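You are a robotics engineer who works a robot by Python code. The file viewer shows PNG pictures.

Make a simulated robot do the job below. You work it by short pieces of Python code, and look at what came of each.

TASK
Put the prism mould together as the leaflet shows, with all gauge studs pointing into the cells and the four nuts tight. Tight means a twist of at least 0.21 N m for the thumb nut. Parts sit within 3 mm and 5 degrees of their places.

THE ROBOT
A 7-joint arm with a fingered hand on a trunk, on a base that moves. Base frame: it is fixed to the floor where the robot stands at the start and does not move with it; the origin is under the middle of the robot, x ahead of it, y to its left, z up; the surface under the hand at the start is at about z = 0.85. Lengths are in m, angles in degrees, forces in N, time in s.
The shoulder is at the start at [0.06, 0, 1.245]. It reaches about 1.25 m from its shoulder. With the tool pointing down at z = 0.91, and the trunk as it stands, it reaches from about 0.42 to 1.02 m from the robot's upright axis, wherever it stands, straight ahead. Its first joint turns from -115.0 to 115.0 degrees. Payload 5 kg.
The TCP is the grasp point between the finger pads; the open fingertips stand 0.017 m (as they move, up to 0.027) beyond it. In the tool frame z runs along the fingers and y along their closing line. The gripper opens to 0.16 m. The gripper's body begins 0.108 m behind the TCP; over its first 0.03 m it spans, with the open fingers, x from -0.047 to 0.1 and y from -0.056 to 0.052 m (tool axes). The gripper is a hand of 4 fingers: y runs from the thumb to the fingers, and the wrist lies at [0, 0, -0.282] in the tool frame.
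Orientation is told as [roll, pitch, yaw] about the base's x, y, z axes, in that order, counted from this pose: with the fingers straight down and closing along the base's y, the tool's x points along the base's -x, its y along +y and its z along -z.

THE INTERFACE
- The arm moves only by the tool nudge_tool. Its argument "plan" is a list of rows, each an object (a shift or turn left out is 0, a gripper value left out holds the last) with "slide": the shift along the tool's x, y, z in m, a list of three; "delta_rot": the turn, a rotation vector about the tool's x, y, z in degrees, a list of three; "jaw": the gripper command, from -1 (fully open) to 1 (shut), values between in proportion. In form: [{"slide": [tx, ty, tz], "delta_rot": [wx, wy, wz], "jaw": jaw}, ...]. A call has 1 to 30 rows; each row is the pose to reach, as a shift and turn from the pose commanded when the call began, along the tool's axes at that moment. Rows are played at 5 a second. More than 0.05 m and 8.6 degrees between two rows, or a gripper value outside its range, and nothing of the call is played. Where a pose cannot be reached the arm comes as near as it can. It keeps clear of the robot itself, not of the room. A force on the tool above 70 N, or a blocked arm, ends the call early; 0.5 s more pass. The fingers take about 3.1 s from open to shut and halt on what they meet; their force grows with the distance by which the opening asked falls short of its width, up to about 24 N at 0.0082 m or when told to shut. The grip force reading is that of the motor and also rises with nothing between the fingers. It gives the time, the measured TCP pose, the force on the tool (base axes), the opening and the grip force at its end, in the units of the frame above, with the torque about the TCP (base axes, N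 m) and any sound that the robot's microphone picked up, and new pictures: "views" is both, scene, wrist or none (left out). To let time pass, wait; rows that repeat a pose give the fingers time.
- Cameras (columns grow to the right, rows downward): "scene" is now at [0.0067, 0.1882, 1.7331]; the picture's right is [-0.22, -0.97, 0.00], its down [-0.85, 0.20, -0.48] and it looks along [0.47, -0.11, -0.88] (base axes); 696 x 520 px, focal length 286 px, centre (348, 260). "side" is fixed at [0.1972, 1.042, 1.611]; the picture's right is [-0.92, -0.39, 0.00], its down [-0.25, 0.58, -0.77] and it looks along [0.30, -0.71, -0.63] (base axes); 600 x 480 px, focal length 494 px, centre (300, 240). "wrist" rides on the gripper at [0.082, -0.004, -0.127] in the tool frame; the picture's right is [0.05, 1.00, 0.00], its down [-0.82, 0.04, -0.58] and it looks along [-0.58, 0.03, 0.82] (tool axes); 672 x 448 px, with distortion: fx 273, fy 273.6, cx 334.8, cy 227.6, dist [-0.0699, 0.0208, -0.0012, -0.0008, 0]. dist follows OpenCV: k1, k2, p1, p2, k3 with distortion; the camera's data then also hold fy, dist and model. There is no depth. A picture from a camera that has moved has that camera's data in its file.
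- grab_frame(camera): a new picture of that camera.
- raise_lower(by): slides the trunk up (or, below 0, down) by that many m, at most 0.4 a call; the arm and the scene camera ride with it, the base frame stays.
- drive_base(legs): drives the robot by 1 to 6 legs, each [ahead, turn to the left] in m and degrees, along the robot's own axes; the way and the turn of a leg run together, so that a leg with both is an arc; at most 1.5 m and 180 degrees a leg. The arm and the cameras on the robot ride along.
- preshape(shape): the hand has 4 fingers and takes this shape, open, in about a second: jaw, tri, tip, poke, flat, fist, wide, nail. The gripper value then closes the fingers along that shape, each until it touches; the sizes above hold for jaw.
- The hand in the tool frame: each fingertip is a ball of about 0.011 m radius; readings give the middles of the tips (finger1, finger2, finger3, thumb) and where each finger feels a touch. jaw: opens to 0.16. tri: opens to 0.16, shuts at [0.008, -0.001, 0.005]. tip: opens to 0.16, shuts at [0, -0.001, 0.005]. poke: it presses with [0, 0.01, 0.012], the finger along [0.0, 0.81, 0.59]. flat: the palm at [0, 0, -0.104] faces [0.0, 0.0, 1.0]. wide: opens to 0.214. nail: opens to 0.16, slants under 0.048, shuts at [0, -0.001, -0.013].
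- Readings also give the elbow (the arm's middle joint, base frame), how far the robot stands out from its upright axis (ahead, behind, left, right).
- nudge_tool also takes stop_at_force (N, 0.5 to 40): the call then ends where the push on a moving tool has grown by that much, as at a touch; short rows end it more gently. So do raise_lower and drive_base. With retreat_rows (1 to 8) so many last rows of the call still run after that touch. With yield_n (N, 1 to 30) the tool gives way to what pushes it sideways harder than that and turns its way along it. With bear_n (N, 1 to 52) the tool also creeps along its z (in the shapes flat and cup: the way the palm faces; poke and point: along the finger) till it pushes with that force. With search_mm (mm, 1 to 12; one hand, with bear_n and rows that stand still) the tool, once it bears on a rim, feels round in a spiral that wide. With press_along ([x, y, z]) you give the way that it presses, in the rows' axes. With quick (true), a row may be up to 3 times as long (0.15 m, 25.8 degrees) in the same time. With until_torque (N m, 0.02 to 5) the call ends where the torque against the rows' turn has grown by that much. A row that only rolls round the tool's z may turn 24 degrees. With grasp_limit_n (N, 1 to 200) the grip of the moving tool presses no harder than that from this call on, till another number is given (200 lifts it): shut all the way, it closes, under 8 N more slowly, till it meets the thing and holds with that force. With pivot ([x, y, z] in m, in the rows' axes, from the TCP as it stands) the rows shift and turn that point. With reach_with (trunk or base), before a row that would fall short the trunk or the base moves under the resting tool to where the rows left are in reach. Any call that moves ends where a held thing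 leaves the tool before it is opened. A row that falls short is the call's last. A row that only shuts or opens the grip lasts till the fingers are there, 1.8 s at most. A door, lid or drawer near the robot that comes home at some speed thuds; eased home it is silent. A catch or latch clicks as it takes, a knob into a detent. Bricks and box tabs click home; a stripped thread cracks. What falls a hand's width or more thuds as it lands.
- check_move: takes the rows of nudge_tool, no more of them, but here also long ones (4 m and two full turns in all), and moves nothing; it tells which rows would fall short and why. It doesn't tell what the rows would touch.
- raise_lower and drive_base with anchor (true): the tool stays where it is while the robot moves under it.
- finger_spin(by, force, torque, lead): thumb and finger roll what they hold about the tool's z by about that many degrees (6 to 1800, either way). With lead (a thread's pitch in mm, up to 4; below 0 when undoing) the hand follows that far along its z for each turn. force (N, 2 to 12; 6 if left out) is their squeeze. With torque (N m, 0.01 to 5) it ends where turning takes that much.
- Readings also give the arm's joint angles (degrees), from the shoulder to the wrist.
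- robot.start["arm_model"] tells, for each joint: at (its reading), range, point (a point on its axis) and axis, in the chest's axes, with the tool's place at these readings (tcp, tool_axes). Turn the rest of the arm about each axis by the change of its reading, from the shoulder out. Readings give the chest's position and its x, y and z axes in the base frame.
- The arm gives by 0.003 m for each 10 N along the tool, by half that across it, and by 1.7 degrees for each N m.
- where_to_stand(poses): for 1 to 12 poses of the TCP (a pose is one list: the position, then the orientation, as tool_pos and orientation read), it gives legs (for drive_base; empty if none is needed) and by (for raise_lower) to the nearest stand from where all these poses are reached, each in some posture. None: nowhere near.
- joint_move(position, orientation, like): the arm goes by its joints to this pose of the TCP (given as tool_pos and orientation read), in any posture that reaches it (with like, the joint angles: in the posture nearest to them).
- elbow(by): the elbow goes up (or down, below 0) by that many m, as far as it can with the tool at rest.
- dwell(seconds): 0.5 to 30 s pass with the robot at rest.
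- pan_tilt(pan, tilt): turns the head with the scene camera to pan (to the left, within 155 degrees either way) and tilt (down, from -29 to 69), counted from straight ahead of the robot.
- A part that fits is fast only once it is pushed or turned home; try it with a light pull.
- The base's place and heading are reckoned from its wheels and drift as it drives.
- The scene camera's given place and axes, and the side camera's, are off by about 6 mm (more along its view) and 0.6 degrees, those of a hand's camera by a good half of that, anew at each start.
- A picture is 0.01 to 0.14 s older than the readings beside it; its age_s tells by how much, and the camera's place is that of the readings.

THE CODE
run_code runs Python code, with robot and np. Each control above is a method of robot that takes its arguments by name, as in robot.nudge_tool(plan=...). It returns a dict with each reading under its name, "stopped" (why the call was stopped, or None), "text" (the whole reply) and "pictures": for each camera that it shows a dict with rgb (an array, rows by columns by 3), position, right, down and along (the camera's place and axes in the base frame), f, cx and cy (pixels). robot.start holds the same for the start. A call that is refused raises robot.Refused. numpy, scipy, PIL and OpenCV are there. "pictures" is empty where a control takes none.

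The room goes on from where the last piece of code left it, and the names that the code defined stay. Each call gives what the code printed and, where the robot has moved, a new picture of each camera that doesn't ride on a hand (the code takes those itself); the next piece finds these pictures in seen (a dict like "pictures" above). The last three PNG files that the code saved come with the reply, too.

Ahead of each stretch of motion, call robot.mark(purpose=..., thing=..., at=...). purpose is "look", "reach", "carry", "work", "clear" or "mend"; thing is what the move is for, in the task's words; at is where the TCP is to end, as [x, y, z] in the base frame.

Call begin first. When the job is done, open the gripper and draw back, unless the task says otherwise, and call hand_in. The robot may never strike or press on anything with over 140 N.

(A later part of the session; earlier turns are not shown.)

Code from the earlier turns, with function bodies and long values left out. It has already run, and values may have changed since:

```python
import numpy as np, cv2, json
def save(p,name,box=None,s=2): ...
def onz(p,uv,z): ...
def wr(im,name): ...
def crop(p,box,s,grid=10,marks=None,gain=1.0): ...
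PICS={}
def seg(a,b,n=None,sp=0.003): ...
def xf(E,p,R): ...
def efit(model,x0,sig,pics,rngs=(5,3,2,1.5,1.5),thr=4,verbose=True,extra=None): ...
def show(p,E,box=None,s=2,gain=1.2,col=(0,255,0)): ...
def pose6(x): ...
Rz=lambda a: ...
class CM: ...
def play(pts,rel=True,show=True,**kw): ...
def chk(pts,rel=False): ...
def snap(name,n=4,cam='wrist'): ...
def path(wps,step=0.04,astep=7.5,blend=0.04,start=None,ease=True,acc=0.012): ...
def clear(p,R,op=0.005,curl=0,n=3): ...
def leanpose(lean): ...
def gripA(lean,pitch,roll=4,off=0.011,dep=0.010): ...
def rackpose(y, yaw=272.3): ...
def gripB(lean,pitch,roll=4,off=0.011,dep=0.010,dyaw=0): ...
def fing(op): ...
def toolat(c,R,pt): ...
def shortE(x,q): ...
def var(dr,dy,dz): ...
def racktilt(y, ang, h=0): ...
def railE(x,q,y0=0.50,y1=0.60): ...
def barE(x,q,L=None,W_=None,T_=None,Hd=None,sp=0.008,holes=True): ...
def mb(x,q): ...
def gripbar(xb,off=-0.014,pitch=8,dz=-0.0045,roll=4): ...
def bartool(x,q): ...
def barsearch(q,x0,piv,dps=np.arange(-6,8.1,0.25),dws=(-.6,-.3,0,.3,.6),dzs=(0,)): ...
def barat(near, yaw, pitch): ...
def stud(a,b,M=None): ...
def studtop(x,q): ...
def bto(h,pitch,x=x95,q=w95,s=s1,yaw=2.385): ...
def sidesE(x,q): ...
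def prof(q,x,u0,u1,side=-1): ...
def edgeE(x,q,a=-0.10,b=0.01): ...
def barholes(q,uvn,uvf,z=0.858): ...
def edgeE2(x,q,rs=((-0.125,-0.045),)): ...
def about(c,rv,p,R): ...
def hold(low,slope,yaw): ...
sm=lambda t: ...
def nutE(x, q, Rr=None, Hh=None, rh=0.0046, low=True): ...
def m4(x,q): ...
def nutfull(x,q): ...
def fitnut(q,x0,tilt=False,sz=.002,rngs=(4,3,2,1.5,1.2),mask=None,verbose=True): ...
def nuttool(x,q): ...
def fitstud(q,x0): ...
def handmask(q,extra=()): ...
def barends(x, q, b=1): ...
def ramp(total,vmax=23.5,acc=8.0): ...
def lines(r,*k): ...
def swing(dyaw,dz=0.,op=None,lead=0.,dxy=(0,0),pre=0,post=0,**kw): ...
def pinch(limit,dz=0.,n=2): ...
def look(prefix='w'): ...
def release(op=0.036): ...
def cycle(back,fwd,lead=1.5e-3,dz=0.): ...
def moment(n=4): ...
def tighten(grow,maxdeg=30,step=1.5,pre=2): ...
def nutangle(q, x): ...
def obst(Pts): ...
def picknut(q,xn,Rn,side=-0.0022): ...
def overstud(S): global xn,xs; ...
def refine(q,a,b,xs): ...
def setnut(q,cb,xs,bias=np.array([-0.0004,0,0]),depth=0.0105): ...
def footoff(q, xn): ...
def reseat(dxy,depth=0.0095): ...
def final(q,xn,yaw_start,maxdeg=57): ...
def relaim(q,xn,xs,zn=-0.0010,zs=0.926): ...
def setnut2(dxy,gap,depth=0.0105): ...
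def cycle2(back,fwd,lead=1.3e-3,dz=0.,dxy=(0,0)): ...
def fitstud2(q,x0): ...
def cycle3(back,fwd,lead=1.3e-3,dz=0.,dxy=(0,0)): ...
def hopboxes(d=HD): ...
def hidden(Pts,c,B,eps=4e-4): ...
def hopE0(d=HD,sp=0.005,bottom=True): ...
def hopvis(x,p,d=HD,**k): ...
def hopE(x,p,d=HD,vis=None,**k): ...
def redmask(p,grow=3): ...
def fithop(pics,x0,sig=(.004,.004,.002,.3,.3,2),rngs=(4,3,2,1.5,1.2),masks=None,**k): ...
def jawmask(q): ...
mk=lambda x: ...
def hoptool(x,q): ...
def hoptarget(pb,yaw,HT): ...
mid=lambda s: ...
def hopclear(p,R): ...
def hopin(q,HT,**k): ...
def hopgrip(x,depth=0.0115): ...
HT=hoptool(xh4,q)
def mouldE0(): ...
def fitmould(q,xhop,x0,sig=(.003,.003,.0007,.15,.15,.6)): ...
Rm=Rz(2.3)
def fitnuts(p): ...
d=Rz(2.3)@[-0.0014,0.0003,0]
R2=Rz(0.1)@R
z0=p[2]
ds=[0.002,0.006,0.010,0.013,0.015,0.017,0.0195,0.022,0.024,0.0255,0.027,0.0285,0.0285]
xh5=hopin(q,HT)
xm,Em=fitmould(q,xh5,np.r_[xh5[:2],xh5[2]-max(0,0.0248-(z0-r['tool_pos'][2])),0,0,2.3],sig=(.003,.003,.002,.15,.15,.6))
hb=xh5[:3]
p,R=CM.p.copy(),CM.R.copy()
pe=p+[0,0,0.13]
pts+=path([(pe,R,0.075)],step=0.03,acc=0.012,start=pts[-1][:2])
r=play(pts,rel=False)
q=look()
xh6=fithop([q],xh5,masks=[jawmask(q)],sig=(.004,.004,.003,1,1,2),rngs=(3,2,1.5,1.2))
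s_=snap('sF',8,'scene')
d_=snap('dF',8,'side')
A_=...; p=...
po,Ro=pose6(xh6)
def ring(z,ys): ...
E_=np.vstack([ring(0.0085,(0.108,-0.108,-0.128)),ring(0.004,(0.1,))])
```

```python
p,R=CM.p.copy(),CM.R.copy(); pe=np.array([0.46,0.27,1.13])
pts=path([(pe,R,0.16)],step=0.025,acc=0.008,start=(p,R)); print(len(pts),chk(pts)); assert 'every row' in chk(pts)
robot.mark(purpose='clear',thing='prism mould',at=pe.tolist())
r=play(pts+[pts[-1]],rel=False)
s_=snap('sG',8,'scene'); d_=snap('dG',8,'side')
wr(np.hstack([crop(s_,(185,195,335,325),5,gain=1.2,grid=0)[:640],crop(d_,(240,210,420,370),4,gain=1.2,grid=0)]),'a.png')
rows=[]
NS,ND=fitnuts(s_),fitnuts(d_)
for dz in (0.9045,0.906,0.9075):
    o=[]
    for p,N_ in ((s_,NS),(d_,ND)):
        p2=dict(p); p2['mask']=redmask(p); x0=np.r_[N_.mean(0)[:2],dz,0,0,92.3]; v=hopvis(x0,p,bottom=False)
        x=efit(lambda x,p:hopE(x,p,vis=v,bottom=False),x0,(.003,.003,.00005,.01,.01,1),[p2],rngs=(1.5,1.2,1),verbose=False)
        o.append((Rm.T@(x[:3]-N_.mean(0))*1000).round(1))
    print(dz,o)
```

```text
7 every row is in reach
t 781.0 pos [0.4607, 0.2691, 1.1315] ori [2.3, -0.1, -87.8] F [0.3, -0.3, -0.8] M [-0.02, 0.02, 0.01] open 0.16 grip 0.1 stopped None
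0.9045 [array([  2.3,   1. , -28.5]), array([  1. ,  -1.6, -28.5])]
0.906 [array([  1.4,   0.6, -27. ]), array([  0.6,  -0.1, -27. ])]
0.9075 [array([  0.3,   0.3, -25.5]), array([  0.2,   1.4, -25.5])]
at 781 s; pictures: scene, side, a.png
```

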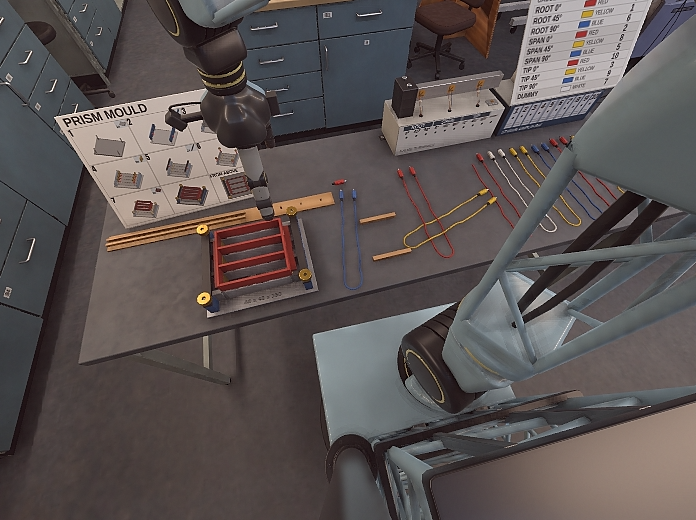

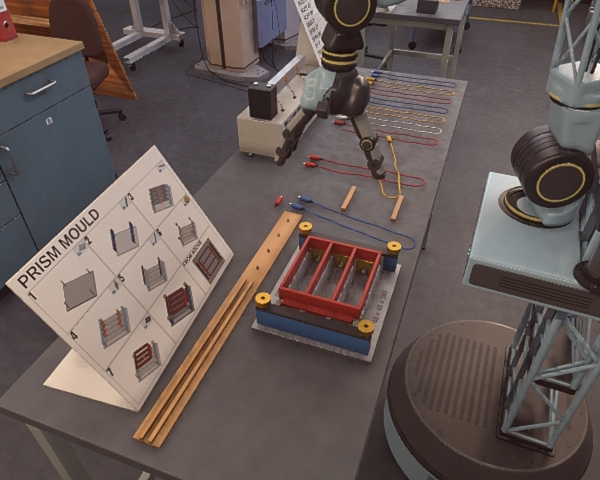

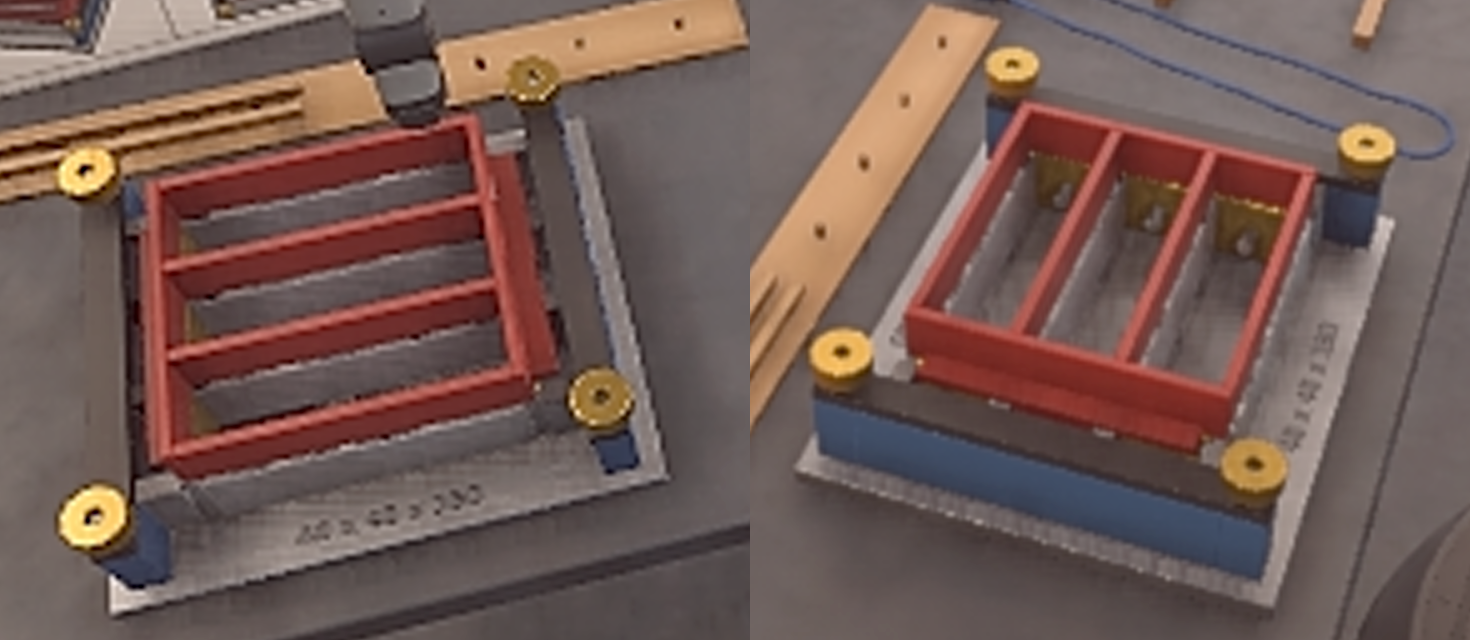

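Request:
hand_in()

```text
Handed in.
```

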